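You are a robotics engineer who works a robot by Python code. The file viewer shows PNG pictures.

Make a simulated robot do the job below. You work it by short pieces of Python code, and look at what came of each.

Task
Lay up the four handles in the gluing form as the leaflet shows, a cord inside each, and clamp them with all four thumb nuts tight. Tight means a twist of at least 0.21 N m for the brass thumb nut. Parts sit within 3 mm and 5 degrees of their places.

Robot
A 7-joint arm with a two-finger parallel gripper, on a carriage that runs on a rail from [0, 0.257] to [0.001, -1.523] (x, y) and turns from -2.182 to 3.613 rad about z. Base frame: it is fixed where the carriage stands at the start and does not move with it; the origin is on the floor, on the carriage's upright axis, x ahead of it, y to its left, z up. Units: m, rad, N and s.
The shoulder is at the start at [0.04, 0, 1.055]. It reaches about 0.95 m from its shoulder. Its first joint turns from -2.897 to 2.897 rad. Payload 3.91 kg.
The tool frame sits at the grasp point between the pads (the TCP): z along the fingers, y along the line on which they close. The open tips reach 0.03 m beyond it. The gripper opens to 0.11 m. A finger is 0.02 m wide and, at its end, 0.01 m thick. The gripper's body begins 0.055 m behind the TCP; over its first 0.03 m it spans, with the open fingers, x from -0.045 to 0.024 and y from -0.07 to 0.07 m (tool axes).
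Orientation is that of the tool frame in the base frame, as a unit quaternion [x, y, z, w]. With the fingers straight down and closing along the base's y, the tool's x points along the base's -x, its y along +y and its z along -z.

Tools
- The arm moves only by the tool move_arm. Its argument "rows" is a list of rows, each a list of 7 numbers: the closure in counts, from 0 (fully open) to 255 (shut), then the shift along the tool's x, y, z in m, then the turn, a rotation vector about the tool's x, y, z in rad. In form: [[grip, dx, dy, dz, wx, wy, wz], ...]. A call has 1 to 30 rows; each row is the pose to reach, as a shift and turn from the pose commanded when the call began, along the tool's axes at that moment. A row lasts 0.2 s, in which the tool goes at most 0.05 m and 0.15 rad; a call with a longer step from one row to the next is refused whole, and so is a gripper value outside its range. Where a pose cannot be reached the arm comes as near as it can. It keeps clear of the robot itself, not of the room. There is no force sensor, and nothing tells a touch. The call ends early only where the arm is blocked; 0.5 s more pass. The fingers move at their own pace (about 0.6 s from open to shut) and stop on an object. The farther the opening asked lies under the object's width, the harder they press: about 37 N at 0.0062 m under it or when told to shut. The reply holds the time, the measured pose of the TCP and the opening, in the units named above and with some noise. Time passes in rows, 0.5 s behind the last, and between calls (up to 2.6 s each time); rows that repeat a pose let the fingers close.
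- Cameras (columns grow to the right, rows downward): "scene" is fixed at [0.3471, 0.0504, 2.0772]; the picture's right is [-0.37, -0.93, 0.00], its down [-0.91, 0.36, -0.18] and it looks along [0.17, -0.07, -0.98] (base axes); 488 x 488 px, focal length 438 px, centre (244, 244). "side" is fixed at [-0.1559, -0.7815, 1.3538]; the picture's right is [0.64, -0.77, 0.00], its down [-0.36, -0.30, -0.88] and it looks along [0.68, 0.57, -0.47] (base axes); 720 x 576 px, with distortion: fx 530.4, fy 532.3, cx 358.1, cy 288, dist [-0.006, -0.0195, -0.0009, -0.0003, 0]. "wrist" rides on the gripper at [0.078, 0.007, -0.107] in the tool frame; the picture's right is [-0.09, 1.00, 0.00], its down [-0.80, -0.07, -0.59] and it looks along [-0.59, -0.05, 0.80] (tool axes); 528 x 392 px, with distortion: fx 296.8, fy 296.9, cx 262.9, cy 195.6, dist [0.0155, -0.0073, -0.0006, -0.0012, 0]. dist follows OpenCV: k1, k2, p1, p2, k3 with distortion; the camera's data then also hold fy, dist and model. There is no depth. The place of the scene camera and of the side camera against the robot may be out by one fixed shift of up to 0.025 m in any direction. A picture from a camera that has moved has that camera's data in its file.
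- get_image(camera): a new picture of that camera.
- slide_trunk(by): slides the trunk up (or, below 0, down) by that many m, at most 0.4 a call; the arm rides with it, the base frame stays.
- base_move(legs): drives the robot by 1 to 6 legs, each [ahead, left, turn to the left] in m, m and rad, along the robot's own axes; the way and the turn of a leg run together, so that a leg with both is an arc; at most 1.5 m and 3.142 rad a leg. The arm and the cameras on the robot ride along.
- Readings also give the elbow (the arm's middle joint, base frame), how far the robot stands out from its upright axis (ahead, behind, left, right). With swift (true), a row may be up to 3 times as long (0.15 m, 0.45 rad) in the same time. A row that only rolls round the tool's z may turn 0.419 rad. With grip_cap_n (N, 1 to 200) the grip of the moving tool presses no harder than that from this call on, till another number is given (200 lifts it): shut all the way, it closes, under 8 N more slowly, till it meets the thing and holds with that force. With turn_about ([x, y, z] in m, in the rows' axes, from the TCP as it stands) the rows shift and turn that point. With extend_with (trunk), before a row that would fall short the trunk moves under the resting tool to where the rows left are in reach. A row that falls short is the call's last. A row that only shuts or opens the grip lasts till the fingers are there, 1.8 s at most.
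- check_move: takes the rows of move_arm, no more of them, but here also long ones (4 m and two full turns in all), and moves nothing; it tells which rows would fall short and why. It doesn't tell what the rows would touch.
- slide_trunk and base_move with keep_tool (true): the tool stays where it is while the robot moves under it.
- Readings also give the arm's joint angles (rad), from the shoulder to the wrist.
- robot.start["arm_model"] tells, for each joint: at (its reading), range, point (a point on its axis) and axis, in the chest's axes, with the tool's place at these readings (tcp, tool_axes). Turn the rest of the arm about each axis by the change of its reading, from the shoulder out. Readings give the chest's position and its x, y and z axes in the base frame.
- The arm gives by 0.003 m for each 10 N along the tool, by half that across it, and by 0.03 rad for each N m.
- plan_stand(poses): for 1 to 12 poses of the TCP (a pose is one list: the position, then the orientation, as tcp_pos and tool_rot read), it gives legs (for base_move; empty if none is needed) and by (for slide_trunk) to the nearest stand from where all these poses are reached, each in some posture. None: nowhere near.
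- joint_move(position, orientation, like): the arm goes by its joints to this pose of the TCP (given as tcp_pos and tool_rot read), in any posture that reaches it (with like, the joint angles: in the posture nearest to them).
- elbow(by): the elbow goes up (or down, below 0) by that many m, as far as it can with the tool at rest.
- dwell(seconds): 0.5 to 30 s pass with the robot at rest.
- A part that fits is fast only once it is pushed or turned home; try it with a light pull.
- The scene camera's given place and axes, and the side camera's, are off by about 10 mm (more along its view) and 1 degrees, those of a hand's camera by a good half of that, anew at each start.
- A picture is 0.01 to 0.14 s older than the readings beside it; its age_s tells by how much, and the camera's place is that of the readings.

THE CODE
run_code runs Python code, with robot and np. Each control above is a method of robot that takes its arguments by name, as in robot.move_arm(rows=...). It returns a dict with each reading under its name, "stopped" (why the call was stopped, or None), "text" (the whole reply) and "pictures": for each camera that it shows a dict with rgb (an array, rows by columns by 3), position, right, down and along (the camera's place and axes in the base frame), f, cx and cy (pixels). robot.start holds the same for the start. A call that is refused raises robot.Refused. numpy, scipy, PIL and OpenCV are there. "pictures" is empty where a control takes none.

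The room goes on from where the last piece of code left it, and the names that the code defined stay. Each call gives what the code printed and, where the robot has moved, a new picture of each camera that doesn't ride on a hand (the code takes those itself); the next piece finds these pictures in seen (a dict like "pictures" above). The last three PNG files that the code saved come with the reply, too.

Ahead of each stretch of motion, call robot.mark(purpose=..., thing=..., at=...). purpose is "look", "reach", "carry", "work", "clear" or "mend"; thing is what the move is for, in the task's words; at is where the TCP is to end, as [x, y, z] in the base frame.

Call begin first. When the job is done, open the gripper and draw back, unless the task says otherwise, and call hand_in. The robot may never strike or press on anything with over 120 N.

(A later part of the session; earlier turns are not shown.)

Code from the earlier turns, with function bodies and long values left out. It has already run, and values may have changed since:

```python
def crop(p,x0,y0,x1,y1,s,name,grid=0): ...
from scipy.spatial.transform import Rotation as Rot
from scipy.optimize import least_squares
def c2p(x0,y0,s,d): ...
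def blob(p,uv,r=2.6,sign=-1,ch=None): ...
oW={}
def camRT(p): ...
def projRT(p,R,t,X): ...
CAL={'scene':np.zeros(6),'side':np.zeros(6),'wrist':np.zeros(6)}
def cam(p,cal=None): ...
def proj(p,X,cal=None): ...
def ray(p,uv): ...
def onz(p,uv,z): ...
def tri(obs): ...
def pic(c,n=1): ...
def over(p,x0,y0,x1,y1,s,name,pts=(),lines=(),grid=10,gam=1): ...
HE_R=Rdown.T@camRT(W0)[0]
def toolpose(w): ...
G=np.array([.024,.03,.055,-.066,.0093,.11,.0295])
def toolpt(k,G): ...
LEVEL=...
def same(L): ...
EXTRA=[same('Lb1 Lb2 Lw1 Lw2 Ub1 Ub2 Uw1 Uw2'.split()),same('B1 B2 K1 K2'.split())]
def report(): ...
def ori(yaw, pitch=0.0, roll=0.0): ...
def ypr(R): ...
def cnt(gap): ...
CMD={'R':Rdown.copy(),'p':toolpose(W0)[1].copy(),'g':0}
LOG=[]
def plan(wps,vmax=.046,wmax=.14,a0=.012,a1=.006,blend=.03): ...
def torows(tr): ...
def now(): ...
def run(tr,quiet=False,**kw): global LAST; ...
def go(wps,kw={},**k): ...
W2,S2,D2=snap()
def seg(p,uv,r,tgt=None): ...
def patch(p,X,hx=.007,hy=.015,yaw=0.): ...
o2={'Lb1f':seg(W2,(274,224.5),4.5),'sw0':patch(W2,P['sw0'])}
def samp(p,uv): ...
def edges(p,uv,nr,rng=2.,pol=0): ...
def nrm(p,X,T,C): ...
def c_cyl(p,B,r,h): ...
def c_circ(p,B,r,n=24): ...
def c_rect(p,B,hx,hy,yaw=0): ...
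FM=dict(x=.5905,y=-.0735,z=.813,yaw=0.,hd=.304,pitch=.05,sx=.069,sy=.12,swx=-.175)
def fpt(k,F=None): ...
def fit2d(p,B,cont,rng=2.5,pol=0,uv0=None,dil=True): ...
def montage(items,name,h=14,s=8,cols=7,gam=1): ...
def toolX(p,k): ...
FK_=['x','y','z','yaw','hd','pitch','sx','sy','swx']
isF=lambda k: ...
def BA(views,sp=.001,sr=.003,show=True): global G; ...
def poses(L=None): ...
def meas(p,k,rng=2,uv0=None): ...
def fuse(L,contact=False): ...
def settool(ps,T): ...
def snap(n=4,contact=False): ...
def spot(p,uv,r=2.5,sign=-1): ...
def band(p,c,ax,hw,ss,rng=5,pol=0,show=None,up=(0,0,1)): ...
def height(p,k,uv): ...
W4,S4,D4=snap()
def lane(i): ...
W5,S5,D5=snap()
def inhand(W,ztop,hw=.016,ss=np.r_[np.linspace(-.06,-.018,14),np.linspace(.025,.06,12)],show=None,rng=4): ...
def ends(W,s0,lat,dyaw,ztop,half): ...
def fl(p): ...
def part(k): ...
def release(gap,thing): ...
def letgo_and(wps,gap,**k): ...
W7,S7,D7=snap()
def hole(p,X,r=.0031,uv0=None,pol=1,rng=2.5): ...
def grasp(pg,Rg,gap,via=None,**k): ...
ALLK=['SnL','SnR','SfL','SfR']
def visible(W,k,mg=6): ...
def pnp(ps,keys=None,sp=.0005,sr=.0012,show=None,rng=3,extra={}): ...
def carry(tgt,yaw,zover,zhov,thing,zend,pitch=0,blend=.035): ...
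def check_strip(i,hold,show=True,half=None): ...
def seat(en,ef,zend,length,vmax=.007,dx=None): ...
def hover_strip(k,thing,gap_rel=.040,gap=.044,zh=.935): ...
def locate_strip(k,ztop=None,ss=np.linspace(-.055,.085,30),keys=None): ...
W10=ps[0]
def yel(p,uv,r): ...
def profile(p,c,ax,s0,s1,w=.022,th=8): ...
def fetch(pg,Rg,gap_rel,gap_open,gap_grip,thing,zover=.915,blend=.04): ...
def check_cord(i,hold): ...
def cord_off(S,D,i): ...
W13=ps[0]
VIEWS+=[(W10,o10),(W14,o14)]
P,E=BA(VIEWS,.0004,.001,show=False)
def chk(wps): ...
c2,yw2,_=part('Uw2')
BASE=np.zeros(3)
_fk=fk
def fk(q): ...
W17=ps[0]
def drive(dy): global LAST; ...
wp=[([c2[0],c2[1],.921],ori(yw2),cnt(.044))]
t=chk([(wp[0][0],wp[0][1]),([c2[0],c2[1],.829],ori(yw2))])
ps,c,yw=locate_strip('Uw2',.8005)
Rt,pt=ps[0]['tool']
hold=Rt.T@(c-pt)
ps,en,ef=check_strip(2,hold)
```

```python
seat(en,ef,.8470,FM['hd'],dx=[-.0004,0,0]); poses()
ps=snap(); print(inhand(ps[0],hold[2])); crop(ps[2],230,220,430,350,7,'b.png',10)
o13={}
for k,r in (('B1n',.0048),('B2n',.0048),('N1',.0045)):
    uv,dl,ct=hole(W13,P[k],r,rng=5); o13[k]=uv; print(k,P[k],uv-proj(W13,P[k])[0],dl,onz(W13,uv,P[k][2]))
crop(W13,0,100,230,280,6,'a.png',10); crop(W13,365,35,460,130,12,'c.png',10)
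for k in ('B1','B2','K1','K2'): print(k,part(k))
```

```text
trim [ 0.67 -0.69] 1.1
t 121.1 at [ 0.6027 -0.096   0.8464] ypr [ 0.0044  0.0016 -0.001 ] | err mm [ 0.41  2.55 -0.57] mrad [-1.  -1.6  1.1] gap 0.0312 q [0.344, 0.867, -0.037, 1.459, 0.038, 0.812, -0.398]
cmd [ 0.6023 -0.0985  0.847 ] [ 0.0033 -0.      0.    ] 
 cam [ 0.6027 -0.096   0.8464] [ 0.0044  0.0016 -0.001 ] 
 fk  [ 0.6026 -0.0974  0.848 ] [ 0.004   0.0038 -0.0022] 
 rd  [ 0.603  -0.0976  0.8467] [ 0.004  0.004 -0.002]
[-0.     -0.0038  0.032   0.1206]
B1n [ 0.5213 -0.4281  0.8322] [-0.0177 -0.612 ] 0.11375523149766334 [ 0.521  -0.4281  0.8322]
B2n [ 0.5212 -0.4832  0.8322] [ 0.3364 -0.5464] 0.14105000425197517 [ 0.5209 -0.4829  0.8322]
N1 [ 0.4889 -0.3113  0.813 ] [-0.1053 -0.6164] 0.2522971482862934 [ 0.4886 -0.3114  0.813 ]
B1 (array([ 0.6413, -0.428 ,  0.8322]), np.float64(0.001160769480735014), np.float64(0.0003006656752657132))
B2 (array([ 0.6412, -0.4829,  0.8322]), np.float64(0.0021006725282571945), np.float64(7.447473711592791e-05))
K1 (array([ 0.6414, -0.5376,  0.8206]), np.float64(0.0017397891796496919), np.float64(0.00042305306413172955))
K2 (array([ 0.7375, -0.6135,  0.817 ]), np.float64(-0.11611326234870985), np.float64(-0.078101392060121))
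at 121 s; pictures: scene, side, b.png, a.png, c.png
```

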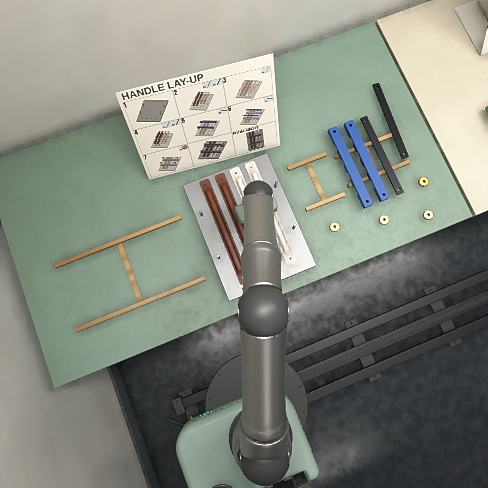

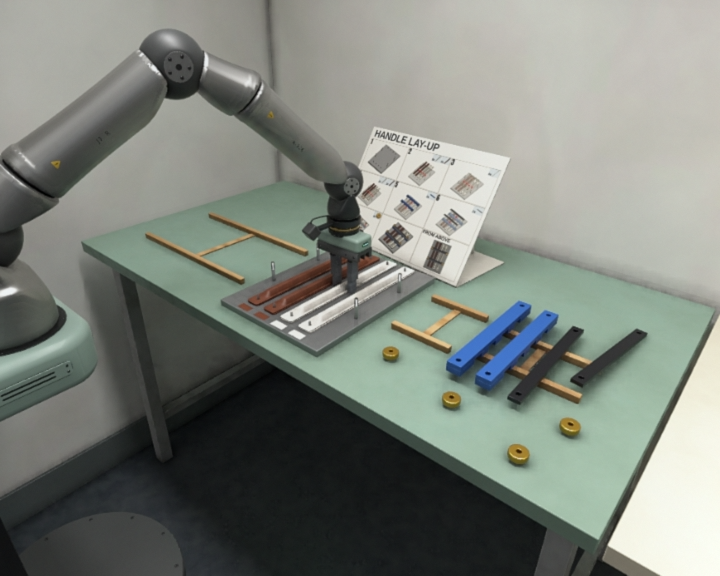

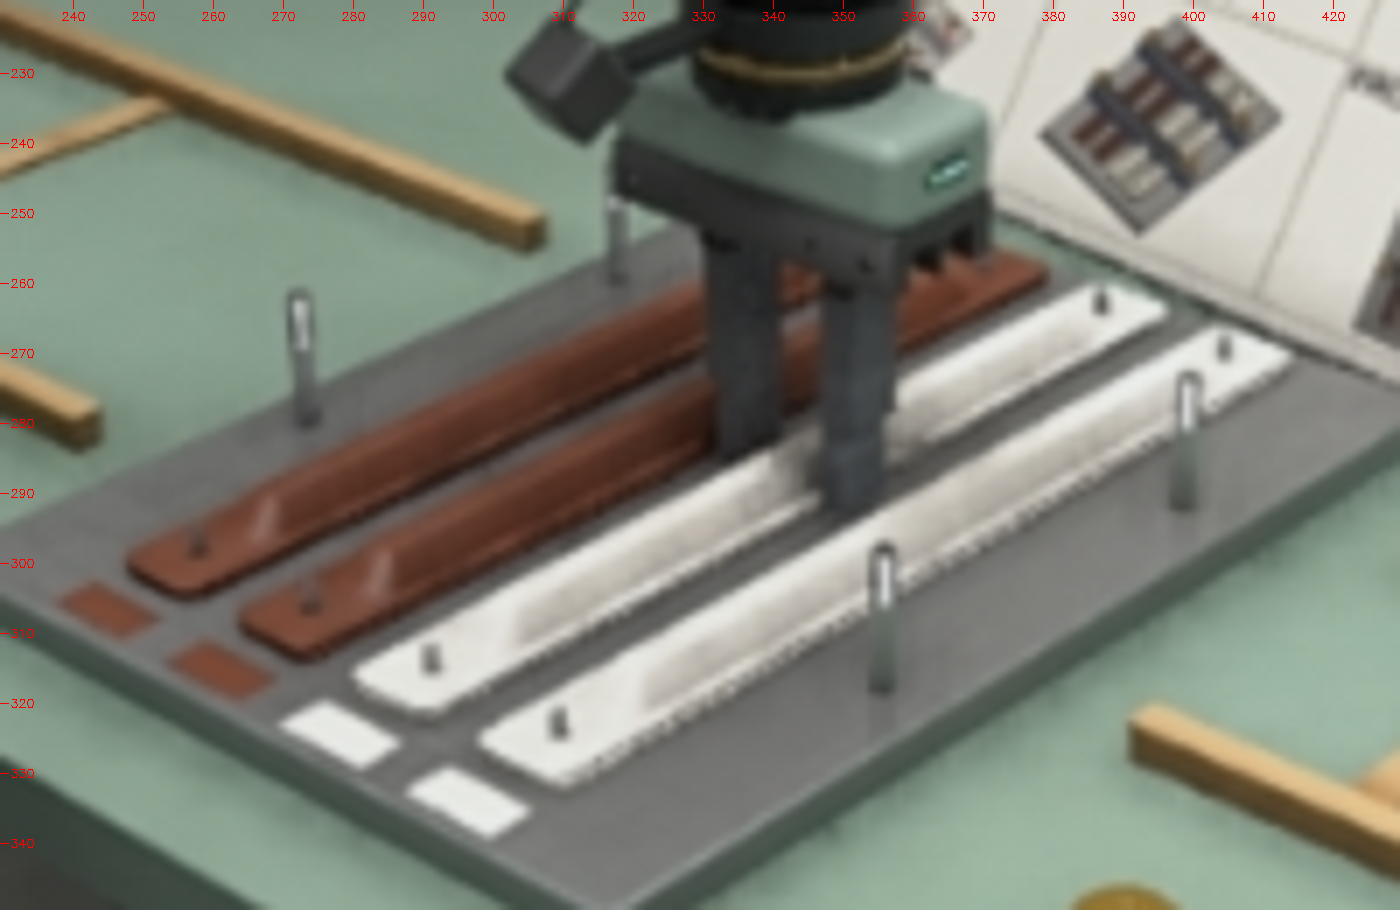

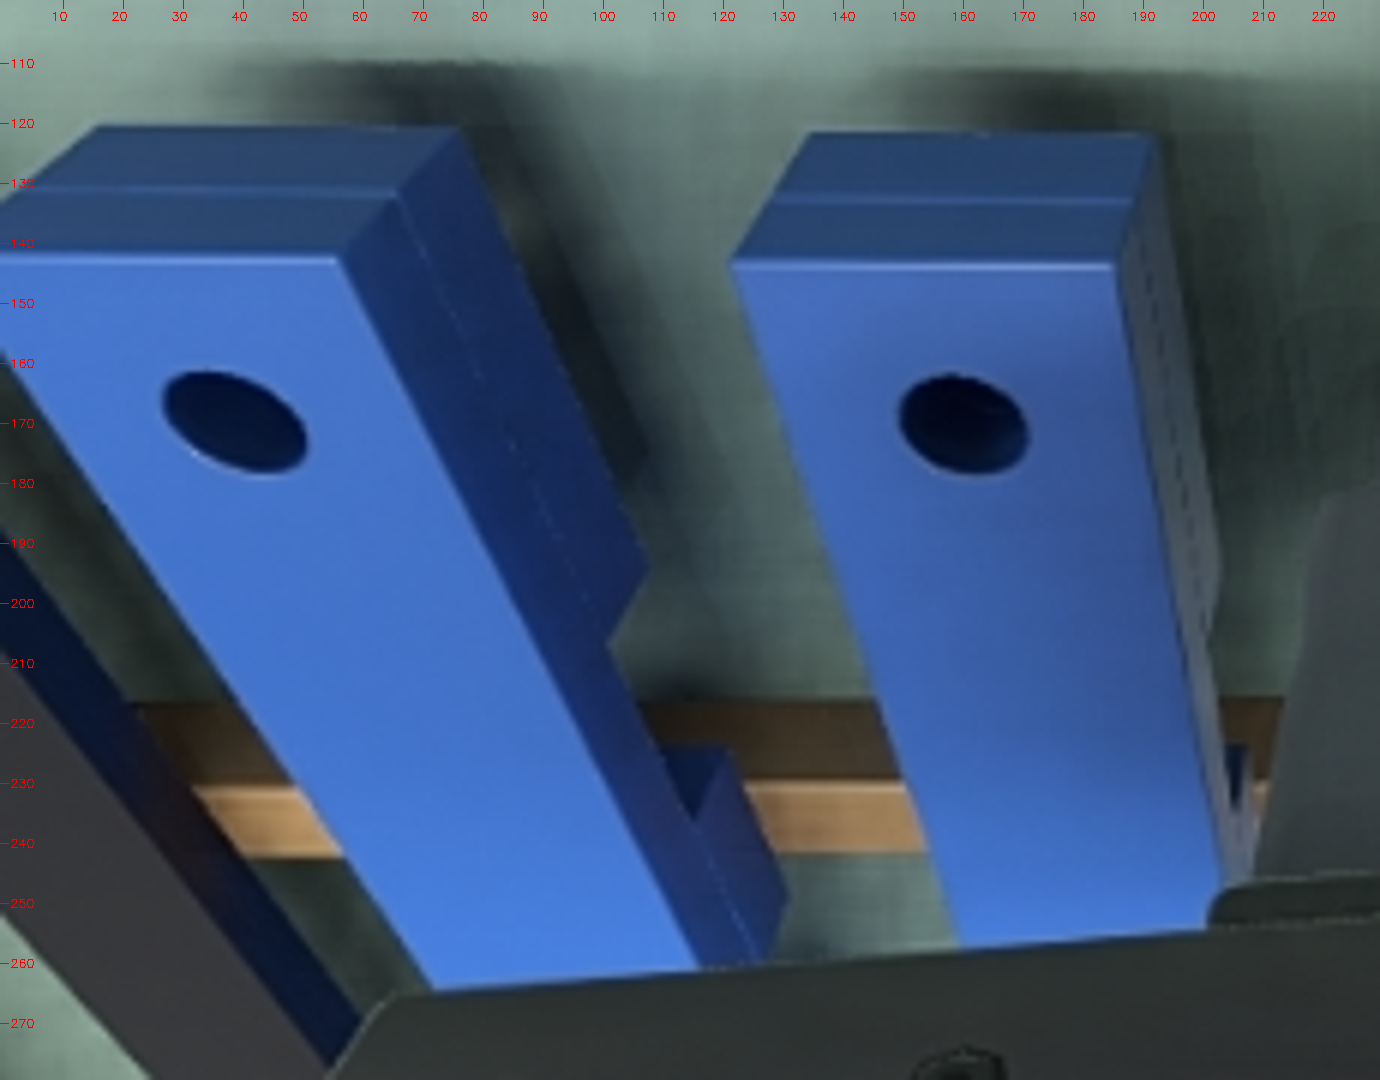

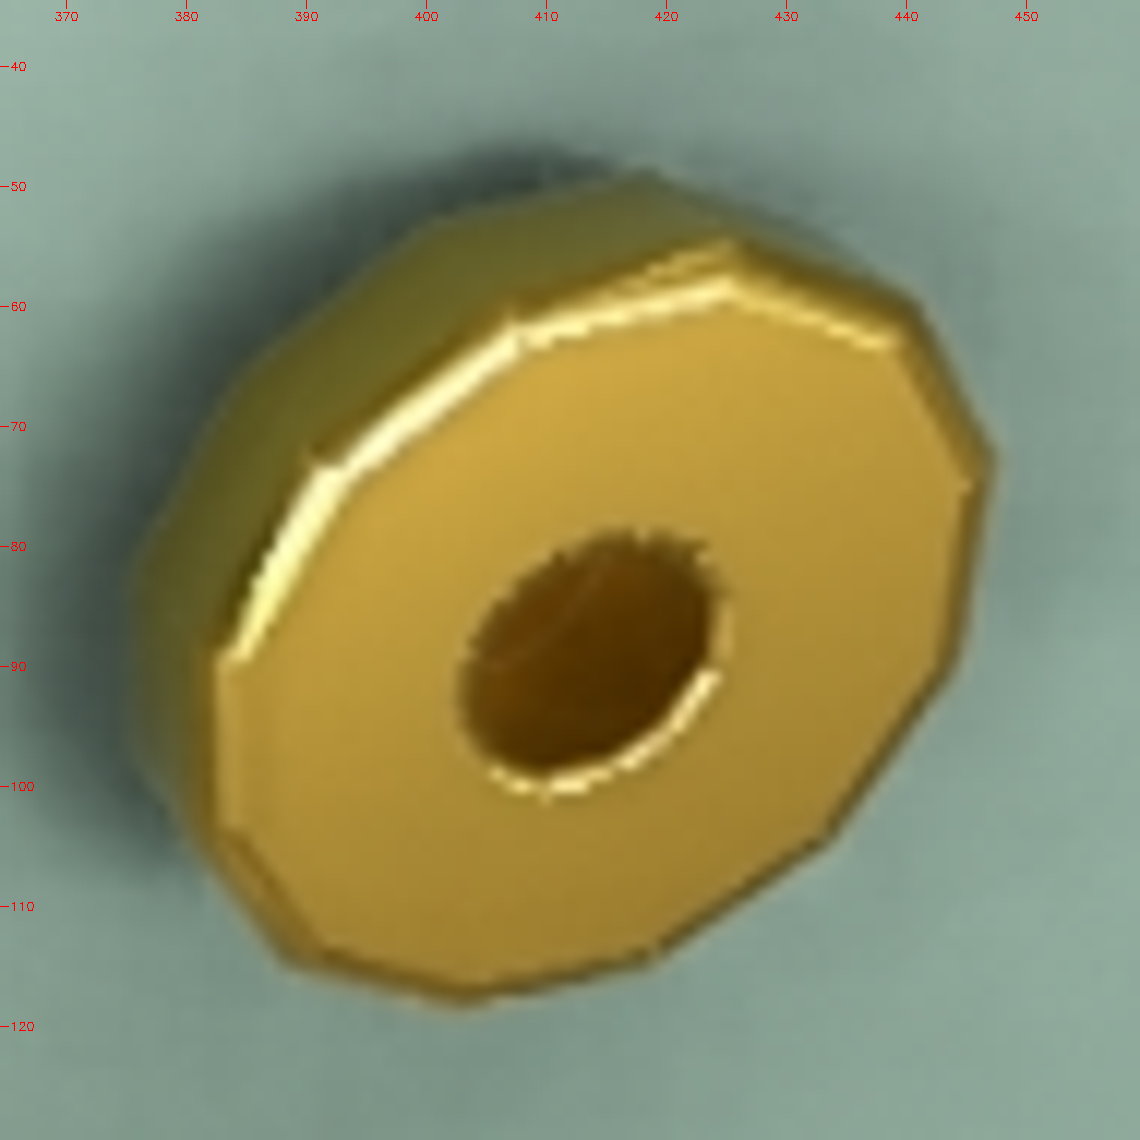

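```python
cB,ywB,_=part('B1')
robot.mark(purpose='reach',thing='first blue caul',at=[float(cB[0]),float(cB[1]),.851])
letgo_and([([*CMD['p'][:2],.935],CMD['R'],cnt(.039)),([cB[0],cB[1]+.32,.935],ori(ywB),cnt(.044))],.039,blend=.04)
ps=snap(); pnp(ps); W19,S19,D19=ps; crop(W19,0,0,528,280,3,'b.png',20)
drive(-.32)
ps=snap(); crop(ps[0],0,0,528,280,3,'a.png',20); W20=ps[0]
```

```text
t 123.6 at [ 0.6407 -0.1071  0.9343] ypr [ 0.0059  0.0043 -0.003 ] | err mm [-0.62  0.93 -0.74] mrad [-2.9 -4.4  4.7] gap 0.0438 q [0.34, 0.84, -0.038, 1.236, 0.033, 1.061, -0.386]
pnp ['SfL', 'SfR'] corr [ 0.13  0.05 -0.05  0.1  -0.08 -0.17] res px [-0.01  0.01  0.01 -0.01] -> [ 0.6411 -0.1076  0.9346] [ 0.0043  0.0049 -0.0016]
clock: 125.6
tcp_pos: [0.6424, -0.4254, 0.9353]
tool_rot: [-0.003, 1.0, -0.001, 0.003]
finger_gap: 0.0438
joint angles: [0.34, 0.84, -0.038, 1.234, 0.033, 1.063, -0.386]
elbow: [0.3289, -0.3031, 1.2809]
trunk travel left (down, up): [-0.5, 0.09]
robot x, y, heading: [0.0025, -0.1984, 0.003]
stands out: [0.693, 0.209, 0.665, 1.535]
chest position: [0.0001, -0.1986, 1.0539]
chest axes: [[1.0, 0.0015, 0.0], [-0.0015, 1.0, 0.0007], [0.0, -0.0007, 1.0]]
base y [-0.1984 -0.1986 -0.1981 -0.1981]
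cmd [ 0.6413 -0.426   0.935 ] [ 0.0012 -0.      0.    ] 
 cam [ 0.6414 -0.4254  0.9334] [ 0.0052  0.0047 -0.0022] 
 fk  [ 0.6413 -0.4256  0.9352] [ 0.0047  0.005  -0.0014] 
 rd  [ 0.6424 -0.4254  0.9353] [ 0.006  0.006 -0.002]
at 126 s; pictures: scene, side, b.png, a.png
```

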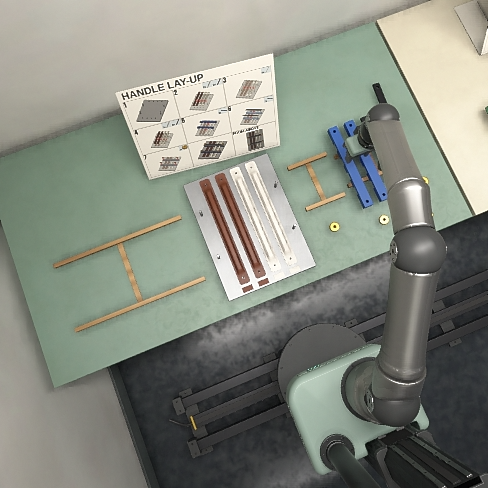

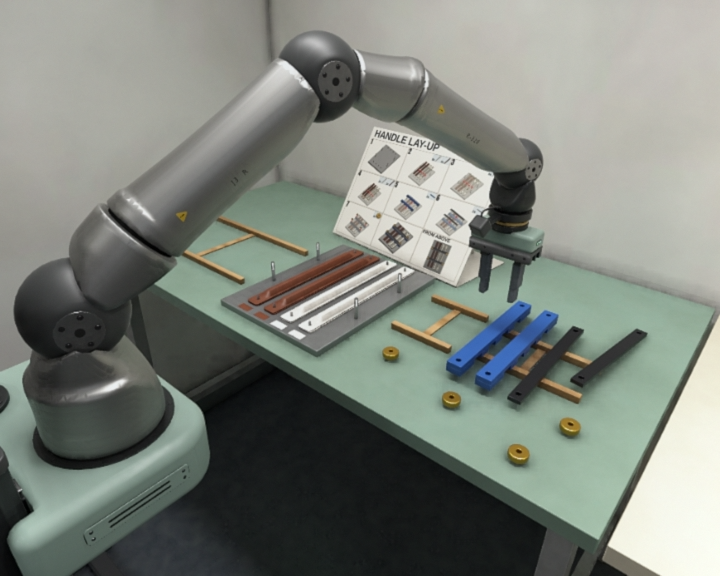

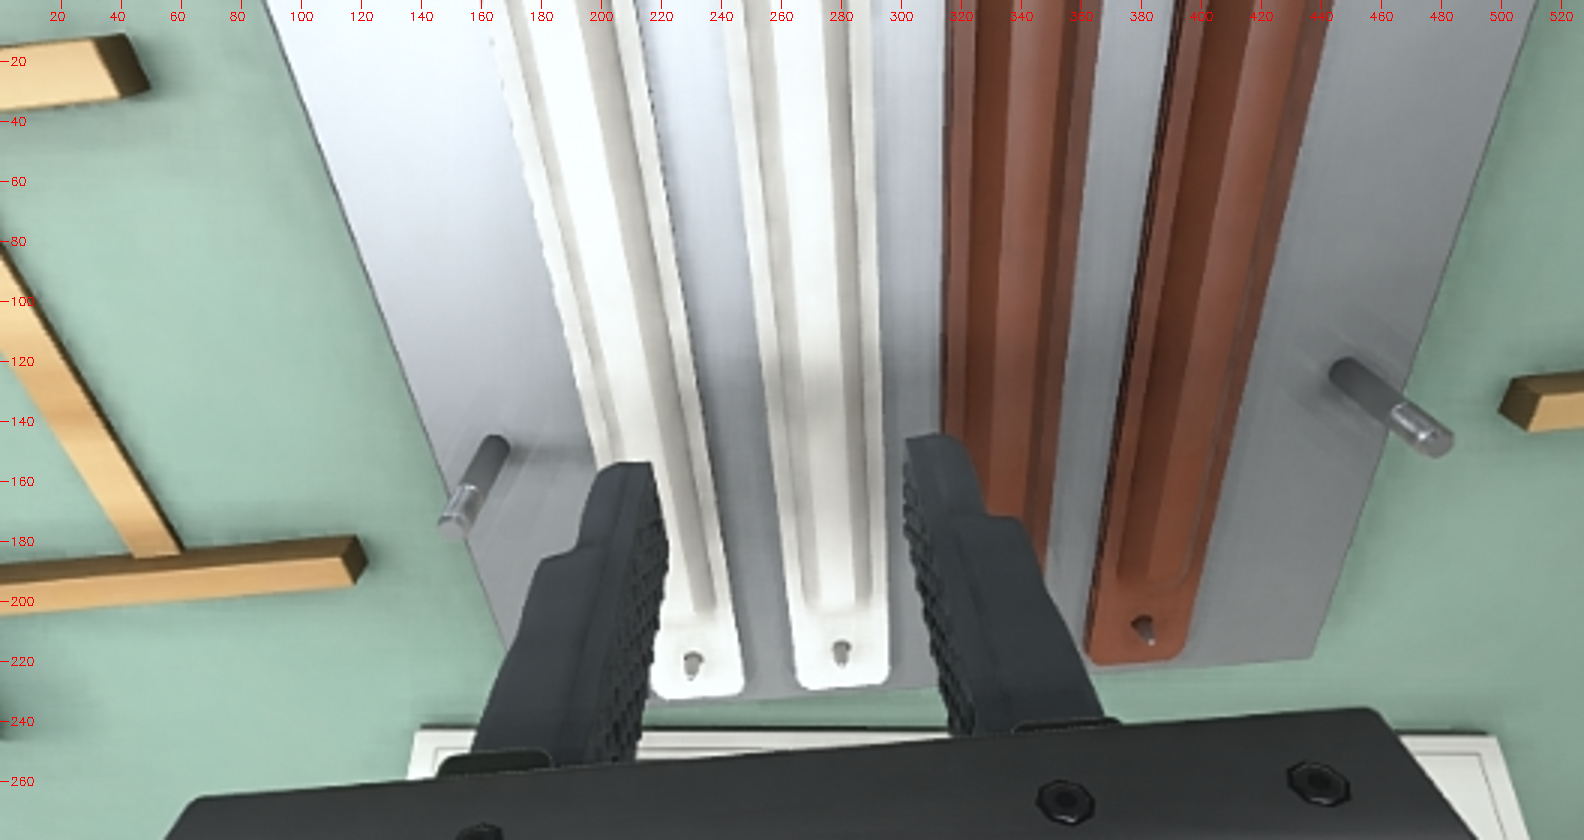

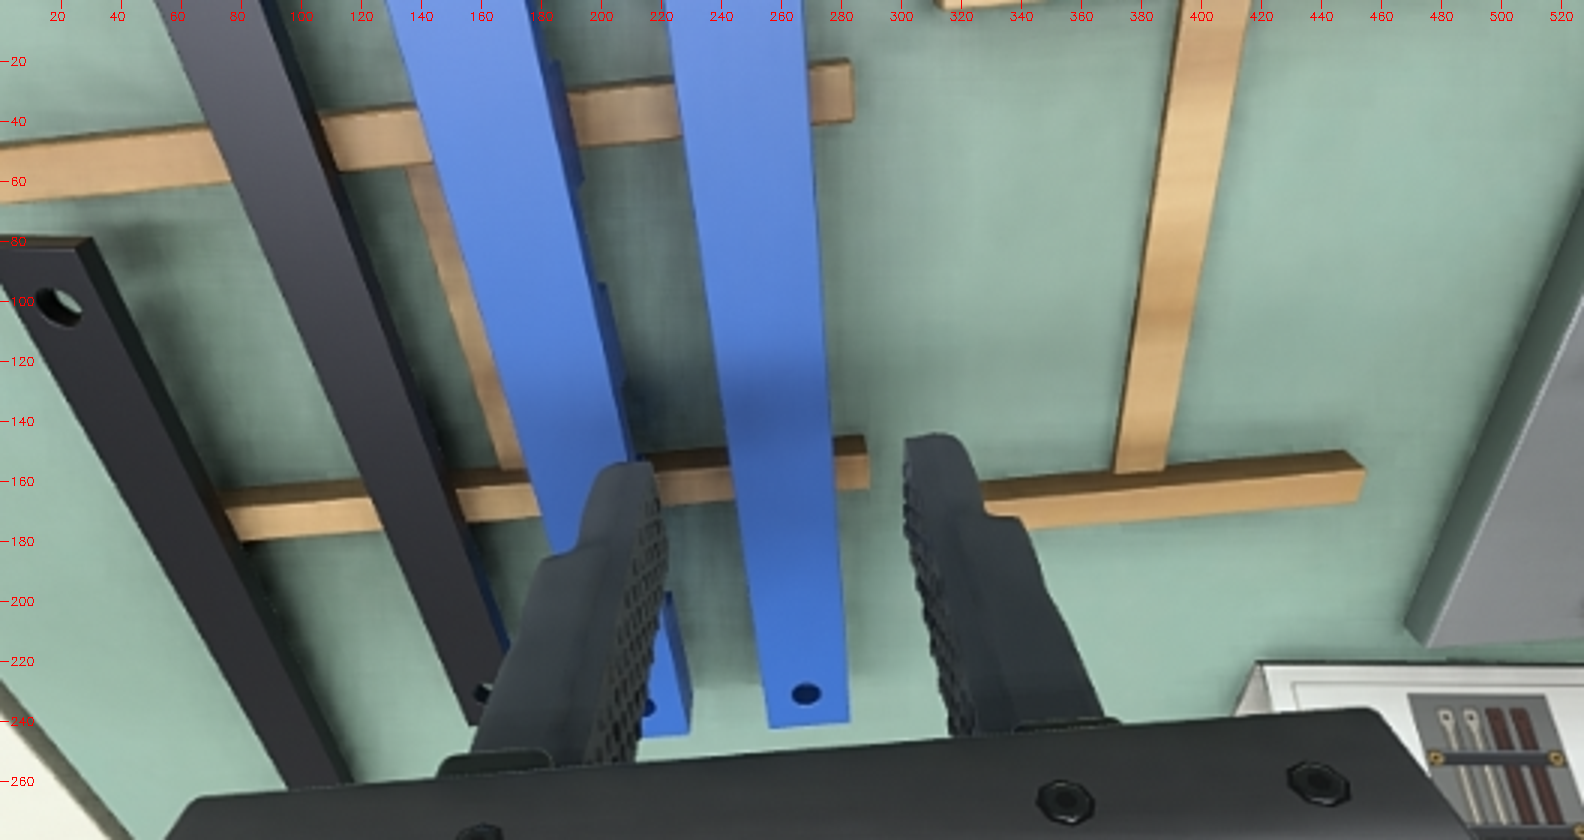

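```python
o20={}
for k in ('B1f','K2n'):
    uv,dl,ct=hole(W20,P[k],.0048,rng=3,pol=1 if k[0]=='B' else 0); o20[k]=uv; print(k,P[k],uv-proj(W20,P[k])[0],dl,(onz(W20,uv,P[k][2])-P[k])*1e3)
c,yw,_=part('B1'); b=band(W20,c,P['B1f']-P['B1n'],.0145,np.linspace(-.055,.11,30)); print('B1',np.array(b))
for k,z in (('B2',0),('K1',0),('K2',0)):
    print(k,profile(W20,part(k)[0],P[k+'f']-P[k+'n'],-.03,-.005,th=10),profile(W20,part(k)[0],P[k+'f']-P[k+'n'],.005,.02,th=10))
# heights of the upper strips on the form
for i in range(4): print(i,profile(W19,lane(i)+[0,0,.0055],[1,FM['yaw'],0],-.02,.03,th=25),cam(W19)[1]-lane(i))
```

```text
B1f [ 0.7613 -0.4278  0.8322] [-0.2576  0.0006] -0.046038675352359934 [-0.0253 -0.2535  0.    ]
K2n [ 0.6187 -0.5996  0.8263] [-1.1276  0.1152] -0.018770658124503445 [ 0.009  -0.8568  0.    ]
B1 [-0.0002  0.0007  0.0275  0.1839]
B2 [(-20.8, 34), (-14.15, -30), (13.55, -66), (17.85, 12)] [(-20.85, 33), (-14.15, -26), (13.5, -50), (15.7, -16)]
K1 [(-11.2, -79), (-10.05, 10), (10.3, -38), (13.9, 19)] [(-11.2, -67), (10.3, -26)]
K2 [(-11.45, -82), (10.25, -11)] [(-11.35, -75)]
0 [(-18.75, -109), (-16.2, 53), (-11.6, -38), (-1.5, 40), (15.5, 57)] [-0.0438 -0.1034  0.2329]
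1 [(-17.85, -110), (-15.55, 38), (-11.1, -46), (-3.1, 38), (7.75, -25), (15.95, 71)] [-0.0439 -0.0533  0.2329]
2 [(-15.55, 34), (-10.8, -49), (-4.9, 26), (6.0, -49), (10.5, -27), (11.55, 73), (16.25, -42)] [-0.044  -0.0033  0.2329]
3 [(-15.65, 26), (-10.85, -37), (-7.1, 25), (3.9, -34), (11.55, 76), (16.25, -87), (17.25, 28)] [-0.044   0.0467  0.2329]
at 126 s; pictures: none, as the robot has not moved
```

```python
c=np.array([.6412,-.4282,.8322]); yw=.0018
grasp([c[0],c[1]-.0003,.8508],ori(yw-.002,-.002),.021); poses()
ps=snap(); Rt,pt=ps[0]['tool']; hold=Rt.T@(c-pt); print('hold',hold,inhand(ps[0],hold[2],.01375))
crop(ps[0],0,0,528,280,2,'a.png',20)
R90=ori(-np.pi/2); print(chk([([.64,-.43,.93],CMD['R']),([.6715,-.073,.93],R90),([.6715,-.073,.857],R90)]))
```

```text
t 127.7 at [ 0.6421 -0.4274  0.8502] ypr [ 0.0044  0.0031 -0.0026] | err mm [ 0.87  1.07 -0.64] mrad [-2.6 -5.1  4.6] gap 0.0275 q [0.346, 0.958, -0.035, 1.258, 0.035, 0.92, -0.391]
cmd [ 0.6412 -0.4285  0.8508] [-0.0002 -0.002   0.    ] 
 cam [ 0.6421 -0.4274  0.8502] [ 0.0044  0.0031 -0.0026] 
 fk  [ 0.6415 -0.429   0.8515] [ 0.0038  0.0055 -0.003 ] 
 rd  [ 0.6422 -0.4275  0.8506] [ 0.006  0.006 -0.002]
hold [0.0004 0.0004 0.0188] [ 0.     -0.002   0.0275  0.2592]
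every row is in reach
at 128 s; pictures: scene, side, a.png
```

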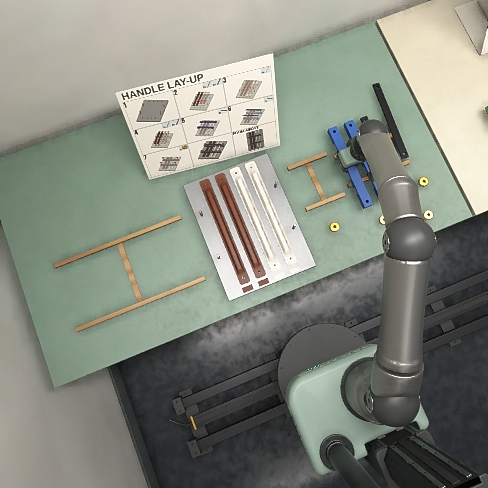

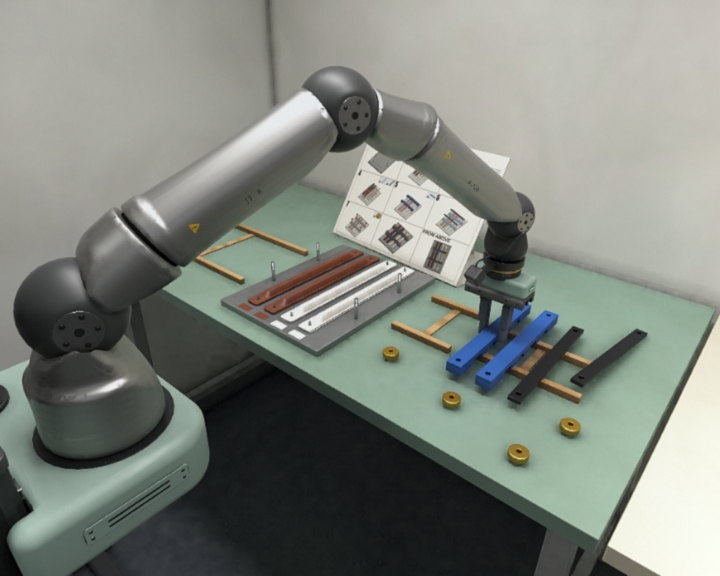

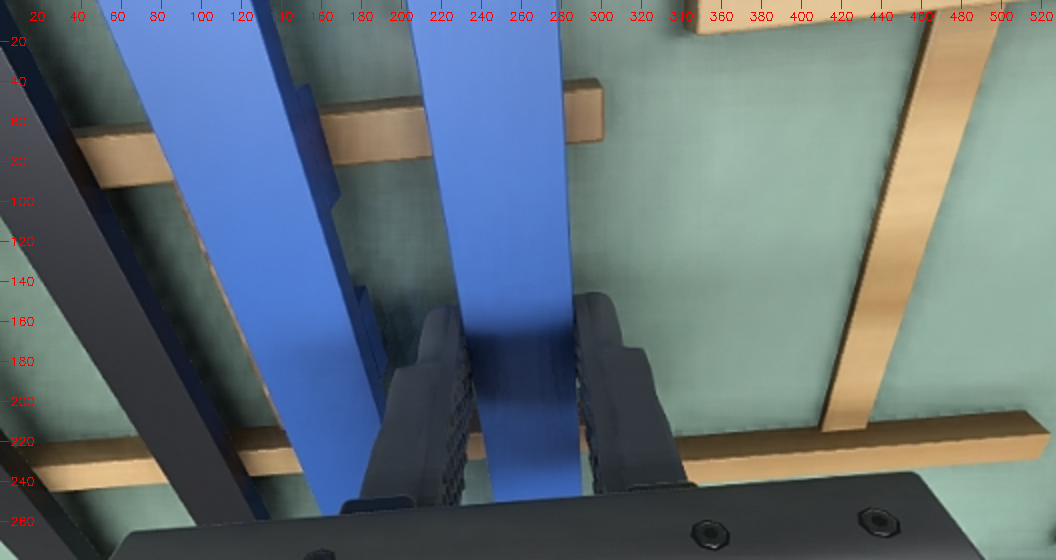

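```python
def row(r): return (fpt(f'S{r}L')+fpt(f'S{r}R'))/2
YB=FM['yaw']-np.pi/2
def check_bar(r,hold,hw,pin=0.):
    ps=snap(); pnp(ps,[k for k in ALLK if k[1]!=r]); W,S,D=ps
    ih=inhand(W,hold[2],hw); hL,hR=ends(W,-hold[0],ih[0],ih[1],hold[2],FM['sy']); hL=hL-[0,0,pin*.12]; hR=hR+[0,0,pin*.12]
    eL,eR=hL-fpt(f'S{r}L'),hR-fpt(f'S{r}R'); print('in hand',ih,'hole-stud mm L',eL*1e3,'R',eR*1e3)
    it=[]
    for nm,p,X in(('sideL',D,hL),('sideR',D,hR),('sceneL',S,hL),('sceneR',S,hR)):
        uv=proj(p,X)[0]; m,dl,ct=hole(p,X,.0048,rng=1.5)
        if m is not None: print(nm,'seen-predicted px',m-uv,'mm',(onz(p,m,X[2])-X)[:2]*1e3,round(dl,2))
        it.append((p,nm,uv,c_circ(p,X,.0048,12)[0]))
    montage(it,'m.png',h=14,s=12,cols=4,gam=.7); crop(W,0,0,528,280,2.5,'a.png',20)
    return ps,eL,eR
tg=row('f')+[0,-hold[0],0]
carry(tg,YB,.935,.9005,'first blue caul',.857); poses()
ps,eL,eR=check_bar('f',hold,.01375,-.005)
```

```text
t 132.0 at [ 0.6705 -0.0714  0.8982] ypr [-1.561  -0.0009  0.0029] | err mm [-0.99  1.8  -2.29] mrad [ 0.9 -2.8  8.6] gap 0.0274 q [-0.396, 0.915, -0.353, 1.251, 0.325, 1.028, 1.566]
cmd [ 0.6715 -0.0732  0.9005] [-1.5696 -0.      0.    ] 
 cam [ 0.6705 -0.0714  0.8982] [-1.561  -0.0009  0.0029] 
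 fk  [ 0.6706 -0.0728  0.8991] [-1.5626  0.0002  0.0026] 
 rd  [ 0.671  -0.0719  0.8994] [-1.5595  0.      0.0028]
no marks [ 0.6709 -0.0726  0.8995] [-1.5622 -0.      0.0025]
in hand [ 0.     -0.0015  0.0278  0.1604] hole-stud mm L [-1.216   0.5174 68.1817] R [ 0.206   0.523  66.9806]
sideL seen-predicted px [-0.9295 -0.5461] mm [0.8987 3.919 ] 0.2
sideR seen-predicted px [-0.7168 -0.5653] mm [1.1687 2.7225] -0.0
sceneL seen-predicted px [-1.1903 -0.0119] mm [1.3017 3.14  ] -0.25
sceneR seen-predicted px [-0.9774 -0.0869] mm [1.3006 2.5338] -0.15
at 132 s; pictures: scene, side, m.png, a.png
```

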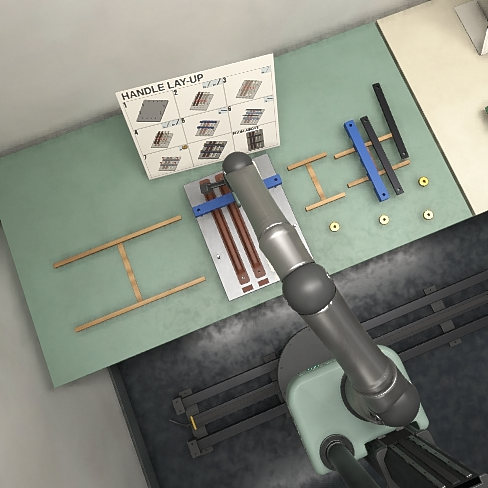

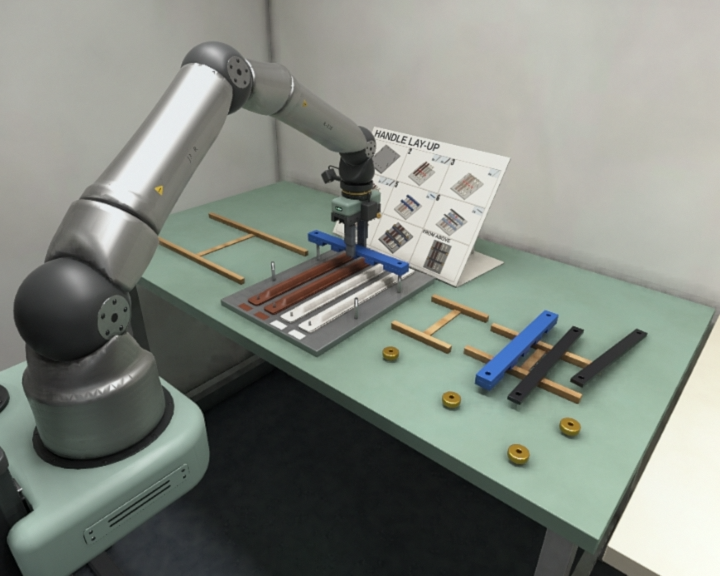

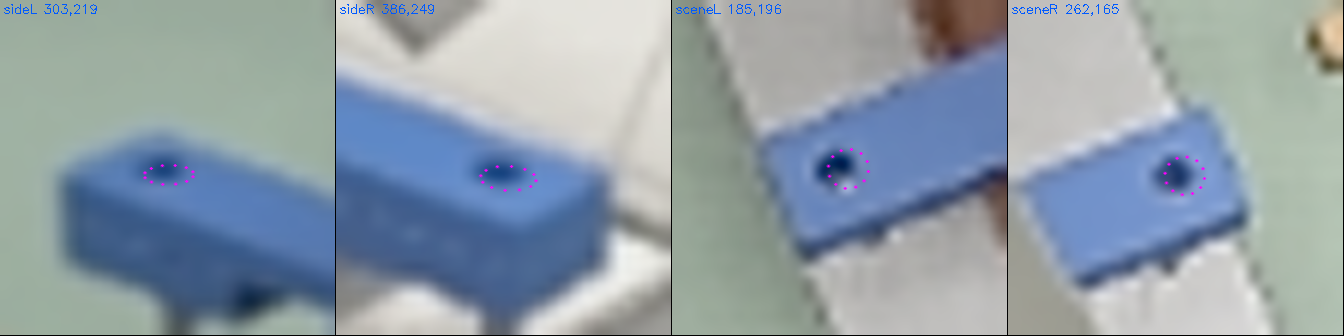

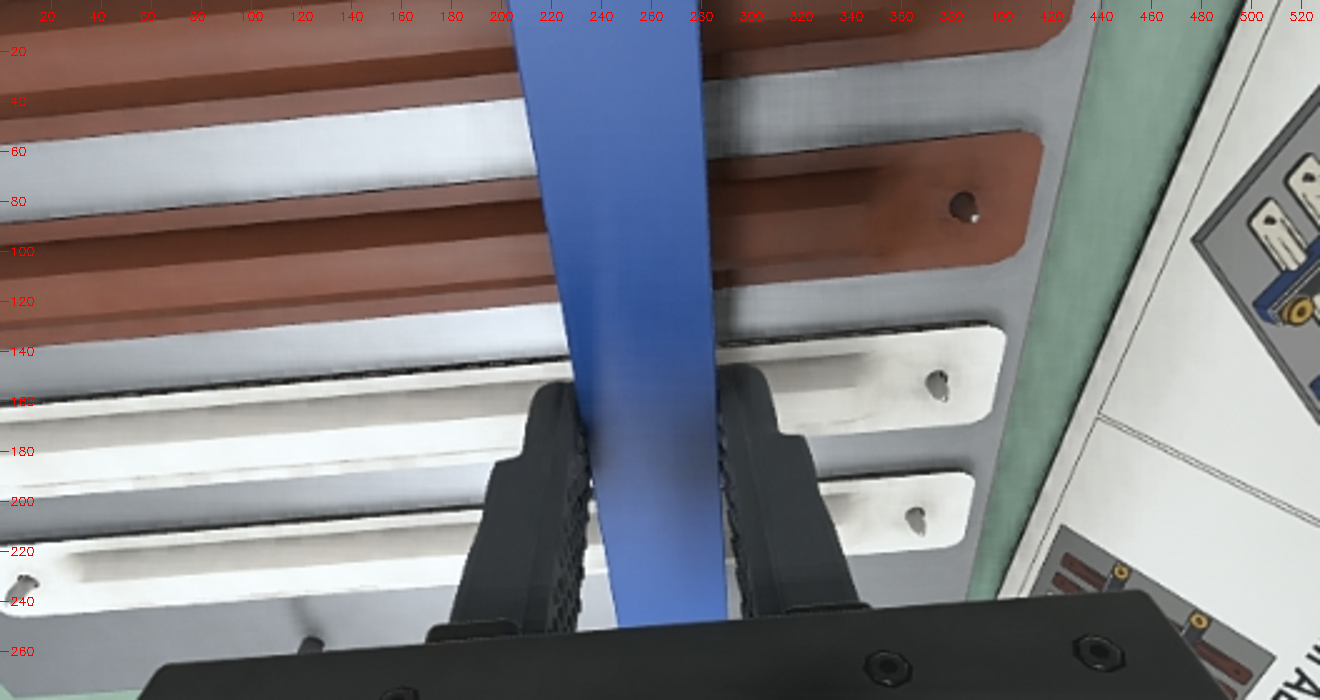

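```python
W21,S21,D21=ps; L21=LOG[-1]
def c_pin(p,B,r=.0023):
    t=cam(p)[1]; a=np.arctan2(*(t-B)[1::-1]); X=[];T=[];C=[]
    for s in(-1,1):
        z=np.linspace(.007,.0105,6)[:,None]*[0,0,1]; X.append(B+r*np.array([np.cos(a+s*np.pi/2),np.sin(a+s*np.pi/2),0])+z); T.append(np.tile([0,0,1.],(6,1))); C.append(B+z)
    return nrm(p,np.vstack(X),np.vstack(T),np.vstack(C))
it=[]
for p,nm,ks in((W21,'21',['Pf1','Pf2','Pf3','Pn3']),(W19,'19',['Pf0','Pf2','Pf3']),(W2,'2',['Pn0','Pn1','Pf3'])):
    for k in ks:
        B=fpt(k); it.append((p,nm+k,proj(p,B+[0,0,.008])[0],c_pin(p,B)[0],proj(p,B+[0,0,.0142]),c_circ(p,B+[0,0,.0055],.0031,12)[0]))
B=fpt('SnR'); it.append((W21,'SnR',proj(W21,B)[0],c_cyl(W21,B,.0039,.02)[0]))
montage(it,'a.png',h=14,s=12,cols=4)
```

```text
at 132 s; pictures: a.png
```

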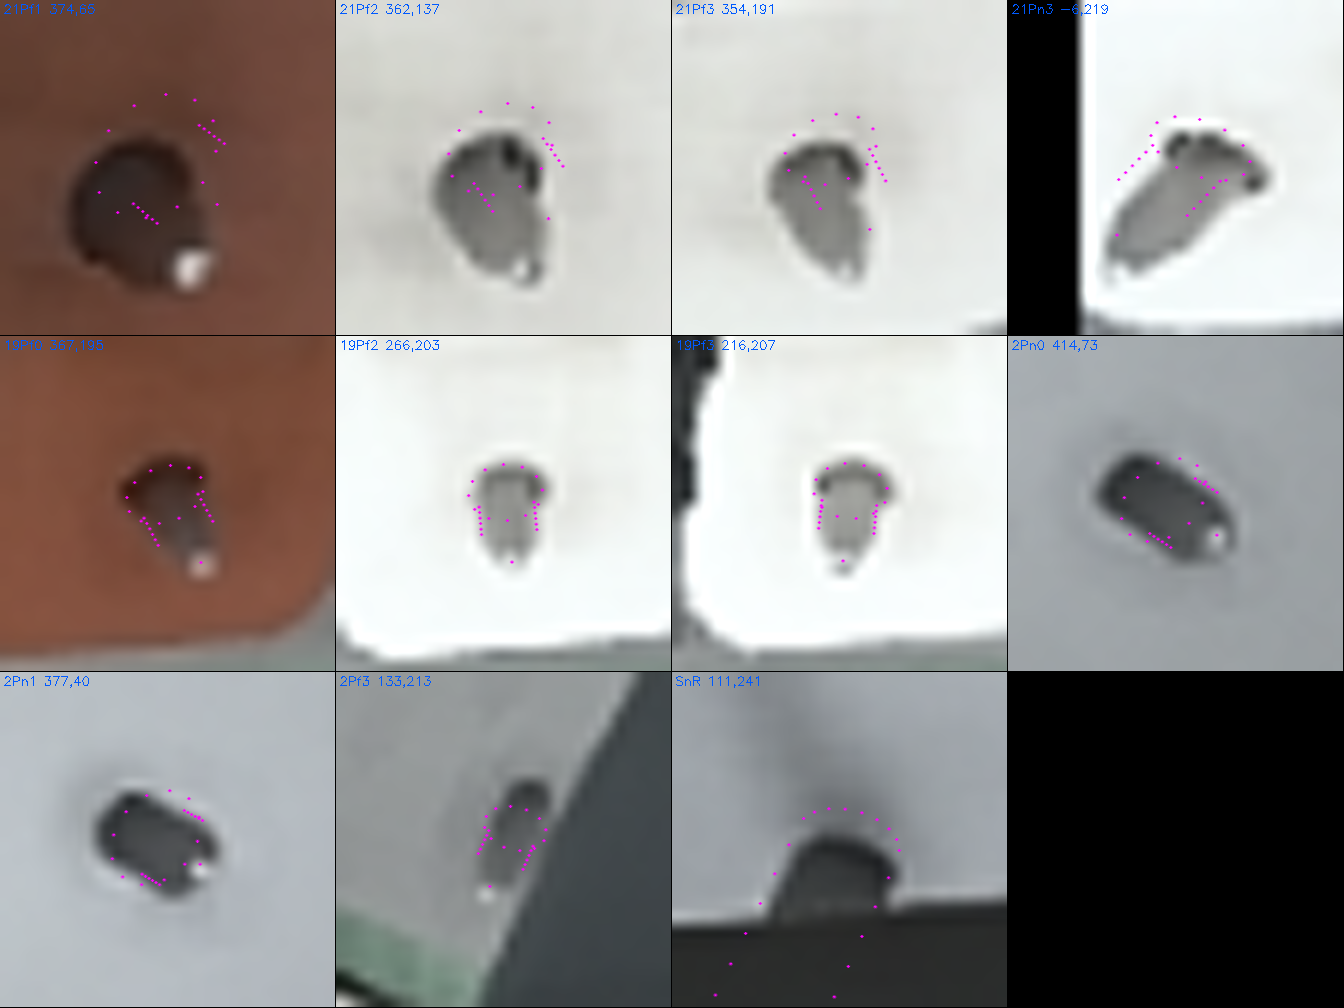

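```python
import copy
OLD=dict(CAL=copy.deepcopy(CAL),FM=dict(FM),P=dict(P),G=G.copy())
_fpt=fpt
def fpt(k,F=None):
    if k[0]=='T': return _fpt('P'+k[1:],F)+[0,0,.0146]
    return _fpt(k,F)
isF=lambda k:k[:2]=='sw' or k[0] in 'PST'
o21={'Tf1':(389.33,86.83),'Tf2':(376.92,158.83),'Tf3':(368.0,212.92),'Tn3':(2.58,241.17)}
o2.update({'Tn0':(430.75,89.42),'Tn1':(393.08,56.0),'Tf3':(145.0,230.92)})
o19={'Tf0':(383.25,213.58),'Tf3':(229.67,225.5),'SfL':meas(W19,'SfL')[0],'SfR':meas(W19,'SfR')[0]}
o4={k:meas(W4,k,3)[0] for k in('SnR','SfR','Pn1')}; o5={k:meas(W5,k,3)[0] for k in('SfL','SfR')}
# put the blended readings back as the prior poses of these views
def refuse(W,b):
    keep=BASE.copy(); BASE[:]=[0,b,0]
    j=int(np.argmin([np.linalg.norm(L[2]-W['tool'][1])+.1*Rot.from_matrix(L[3]@W['tool'][0].T).magnitude() for L in LOG])); settool([W],fuse(LOG[j])); BASE[:]=keep
for W,b in((W4,0),(W5,0),(W7,0),(W10,0),(W19,.1197)): refuse(W,b)
for k in('@t+-','@t--','@t++','@t-+'): TIPW=oW.pop(k,None) if False else None
VIEWS+=[(W4,o4),(W5,o5),(W13,o13),(W19,o19),(W20,o20),(W21,o21)]
import inspect
def BA(views,sp=.001,sr=.003,show=True,zprior=True):
    global G
    names=sorted({k for p,o in views for k in o if k[0]!='@' and not isF(k) and sum(k in o2 for _,o2 in views)>1})
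    ix={k:i for i,k in enumerate(names)}
    X0=np.array([tri([(p,o[k]) for p,o in views if k in o]) for k in names])
    keys=[]
    for p,o in views:
        key=tuple(p['tool'][1])
        if key not in keys: keys.append(key)
    ki=[keys.index(tuple(p['tool'][1])) for p,o in views]; nk=len(keys)
    base=[camRT(p) for p,o in views]
    def un(x): return {'scene':x[:6],'side':x[6:12],'wrist':x[12:18]},x[18:25],dict(zip(FK_,x[25:34])),x[34:34+6*nk].reshape(-1,6),x[34+6*nk:].reshape(-1,3)
    def f(x,det=False):
        cal,g,F,E,X=un(x); r=[]
        Rs={c:Rot.from_rotvec(cal[c][3:]).as_matrix() for c in cal}; RE=Rot.from_rotvec(E[:,3:]).as_matrix()
        for (p,o),(R,t),j in zip(views,base,ki):
            Rt,pt=p['tool']; Rt2=RE[j]@Rt; pt2=pt+E[j,:3]
            if p['cam']=='wrist': R=RE[j]@R; t=RE[j]@(t-pt)+pt2
            ks=[k for k in o if k in ix or k[0]=='@' or isF(k)]
            XX=np.array([X[ix[k]] if k in ix else fpt(k,F) if isF(k) else Rt2@toolpt(k,g)+pt2 for k in ks])
            sg=np.array([.8 if k[:2]=='@t' else .4 if k[0]=='@' else .2 if k[0]=='T' else .12 if isF(k) else .2 for k in ks])[:,None]
            e=projRT(p,R@Rs[p['cam']],t+R@cal[p['cam']][:3],XX)-np.array([o[k] for k in ks])
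            if det: print(p['cam'],j,'rms',np.round(np.sqrt((e**2).mean()),2),{k:np.round(v,1).tolist() for k,v in zip(ks,e) if np.hypot(*v)>.45})
            r.append((e/sg).ravel())
        r+=[x[:3]/.015,x[3:6]/.015,x[6:9]/.015,x[9:12]/.015,x[12:15]/.005,x[15:18]/.008,(g[4:]-[.0093,.11,.0295])/[.0007,.002,.001]]
        r+=[E[0,:3]/3e-4,E[0,3:]/5e-4,E[1:,:3].ravel()/sp,E[1:,3:].ravel()/sr]
        for L in LEVEL:
            z=X[[ix[k] for k in L if k in ix],2]
            if len(z)>1: r.append((z-z.mean())/.0002)
        Pd=lambda k:X[ix[k]]
        for fn in EXTRA: r.append(np.atleast_1d(fn(Pd)))
        r.append([(np.linalg.norm(Pd('Lb2f')-Pd('Lb2n'))-F['hd'])/.0002,(np.linalg.norm(Pd('B1f')-Pd('B1n'))-2*F['sy'])/.0002,zprior*(F['z']-.8147)/.0005])
        return np.concatenate(r)
    s=least_squares(f,np.r_[CAL['scene'],CAL['side'],CAL['wrist'],G,[FM[k] for k in FK_],np.zeros(6*nk),X0.ravel()],loss='soft_l1',x_scale=.01,max_nfev=40)
    cal,G,F,E,X=un(s.x); CAL.update(cal); FM.update(F)
    sd=np.sqrt(np.diag(np.linalg.pinv(s.jac.T@s.jac)))
    if show:
        f(s.x,True); print(cal,G,'cost',s.cost,len(s.fun)-len(s.x),'\n',{k:round(float(v),5) for k,v in F.items()},'\nsd',sd[25:34],sd[12:15],'\npose corr mm/mrad\n',np.round(E*1e3,1))
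    return dict(zip(names,X)),E
P,E=BA(VIEWS,.0004,.0011)
print('hand camera moved by (tool mm)',HE_R@(CAL['wrist']-OLD['CAL']['wrist'])[:3]*1e3)
for k in ('B1f','B1n','B2f','K1f','K2n','N1'): print(k,P[k],(P[k]-OLD['P'][k])*1e3)
```

```text
scene 0 rms 0.13 {'K1f': [0.1, 0.5]}
side 0 rms 0.22 {'Uw2f': [-0.5, 0.4], 'Ub2f': [-0.1, 0.6], 'Ub1f': [-0.0, 0.6], '@s-b': [-0.4, -0.8], '@t++': [0.4, 0.7], '@t-+': [0.7, 0.7]}
wrist 0 rms 0.21 {'@t--': [-0.2, -0.5], '@t-+': [-0.3, 0.9]}
wrist 1 rms 0.09 {}
wrist 2 rms 0.17 {'Tn0': [0.4, 0.3]}
wrist 3 rms 0.04 {}
side 1 rms 0.22 {}
side 2 rms 0.1 {}
side 3 rms 0.07 {}
wrist 4 rms 0.08 {}
wrist 5 rms 0.07 {}
wrist 6 rms 0.06 {}
wrist 7 rms 0.04 {}
wrist 8 rms 0.03 {}
wrist 9 rms 0.02 {}
wrist 10 rms 0.01 {}
wrist 11 rms 0.04 {}
wrist 12 rms 0.04 {}
wrist 13 rms 0.13 {}
{'scene': array([-0.0058,  0.0075, -0.0269, -0.0118,  0.0122,  0.0039]), 'side': array([-0.0015, -0.0144,  0.0143, -0.0091, -0.0048, -0.0136]), 'wrist': array([-0.0008, -0.0011, -0.0093,  0.0037,  0.0104,  0.0132])} [ 0.023   0.0252  0.046  -0.0641  0.0097  0.1116  0.0294] cost 84.41852190840825 314 
 {'x': 0.60026, 'y': -0.07312, 'z': 0.81461, 'yaw': 0.00059, 'hd': 0.30423, 'pitch': 0.05003, 'sx': 0.07006, 'sy': 0.12001, 'swx': -0.18614} 
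sd [0.0003 0.0002 0.0005 0.0006 0.0002 0.     0.0001 0.0001 0.0001] [0.0001 0.0004 0.0005] 
pose corr mm/mrad
 [[-0.2 -0.  -0.1 -0.1 -0.1  0.2]
 [ 0.1 -0.1 -0.1 -0.2  1.3  0.9]
 [-0.5  0.  -0.   0.1  0.4  0.7]
 [ 0.1  0.1  0.3 -0.2 -0.5 -0.8]
 [ 0.2 -0.  -0.2  0.2  0.1 -0.4]
 [ 0.1  0.2  0.9  0.8 -0.4 -0.6]
 [-0.1 -0.2  0.3 -0.  -0.1 -0.6]
 [-0.1 -0.1 -0.1 -0.1  0.1 -0.1]
 [ 0.2  0.1  0.2 -0.2 -0.3  1.6]
 [ 0.2 -0.1 -0.4  0.2  0.1 -0.2]
 [ 0.1 -0.1  0.2 -0.1  0.  -0. ]
 [-0.  -0.2  0.  -0.2 -0.1 -0.2]
 [-0.1  0.1 -0.2  0.4  0.  -0.3]
 [ 0.1  1.4 -0.2  0.1 -0.2  0.3]]
hand camera moved by (tool mm) [ 0.9745  0.0622 -1.5786]
B1f [ 0.7601 -0.4281  0.8337] [-1.2492 -0.2737  1.4476]
B1n [ 0.52   -0.4284  0.8336] [-1.2794 -0.2323  1.4582]
B2f [ 0.76   -0.483   0.8337] [-1.2425 -0.3446  1.4338]
K1f [ 0.7601 -0.5377  0.8221] [-1.2856 -0.3384  1.4414]
K2n [ 0.6173 -0.5999  0.828 ] [-1.392  -0.3287  1.6538]
N1 [ 0.4877 -0.3115  0.8145] [-1.2186 -0.2217  1.4784]
at 132 s; pictures: none, as the robot has not moved
```

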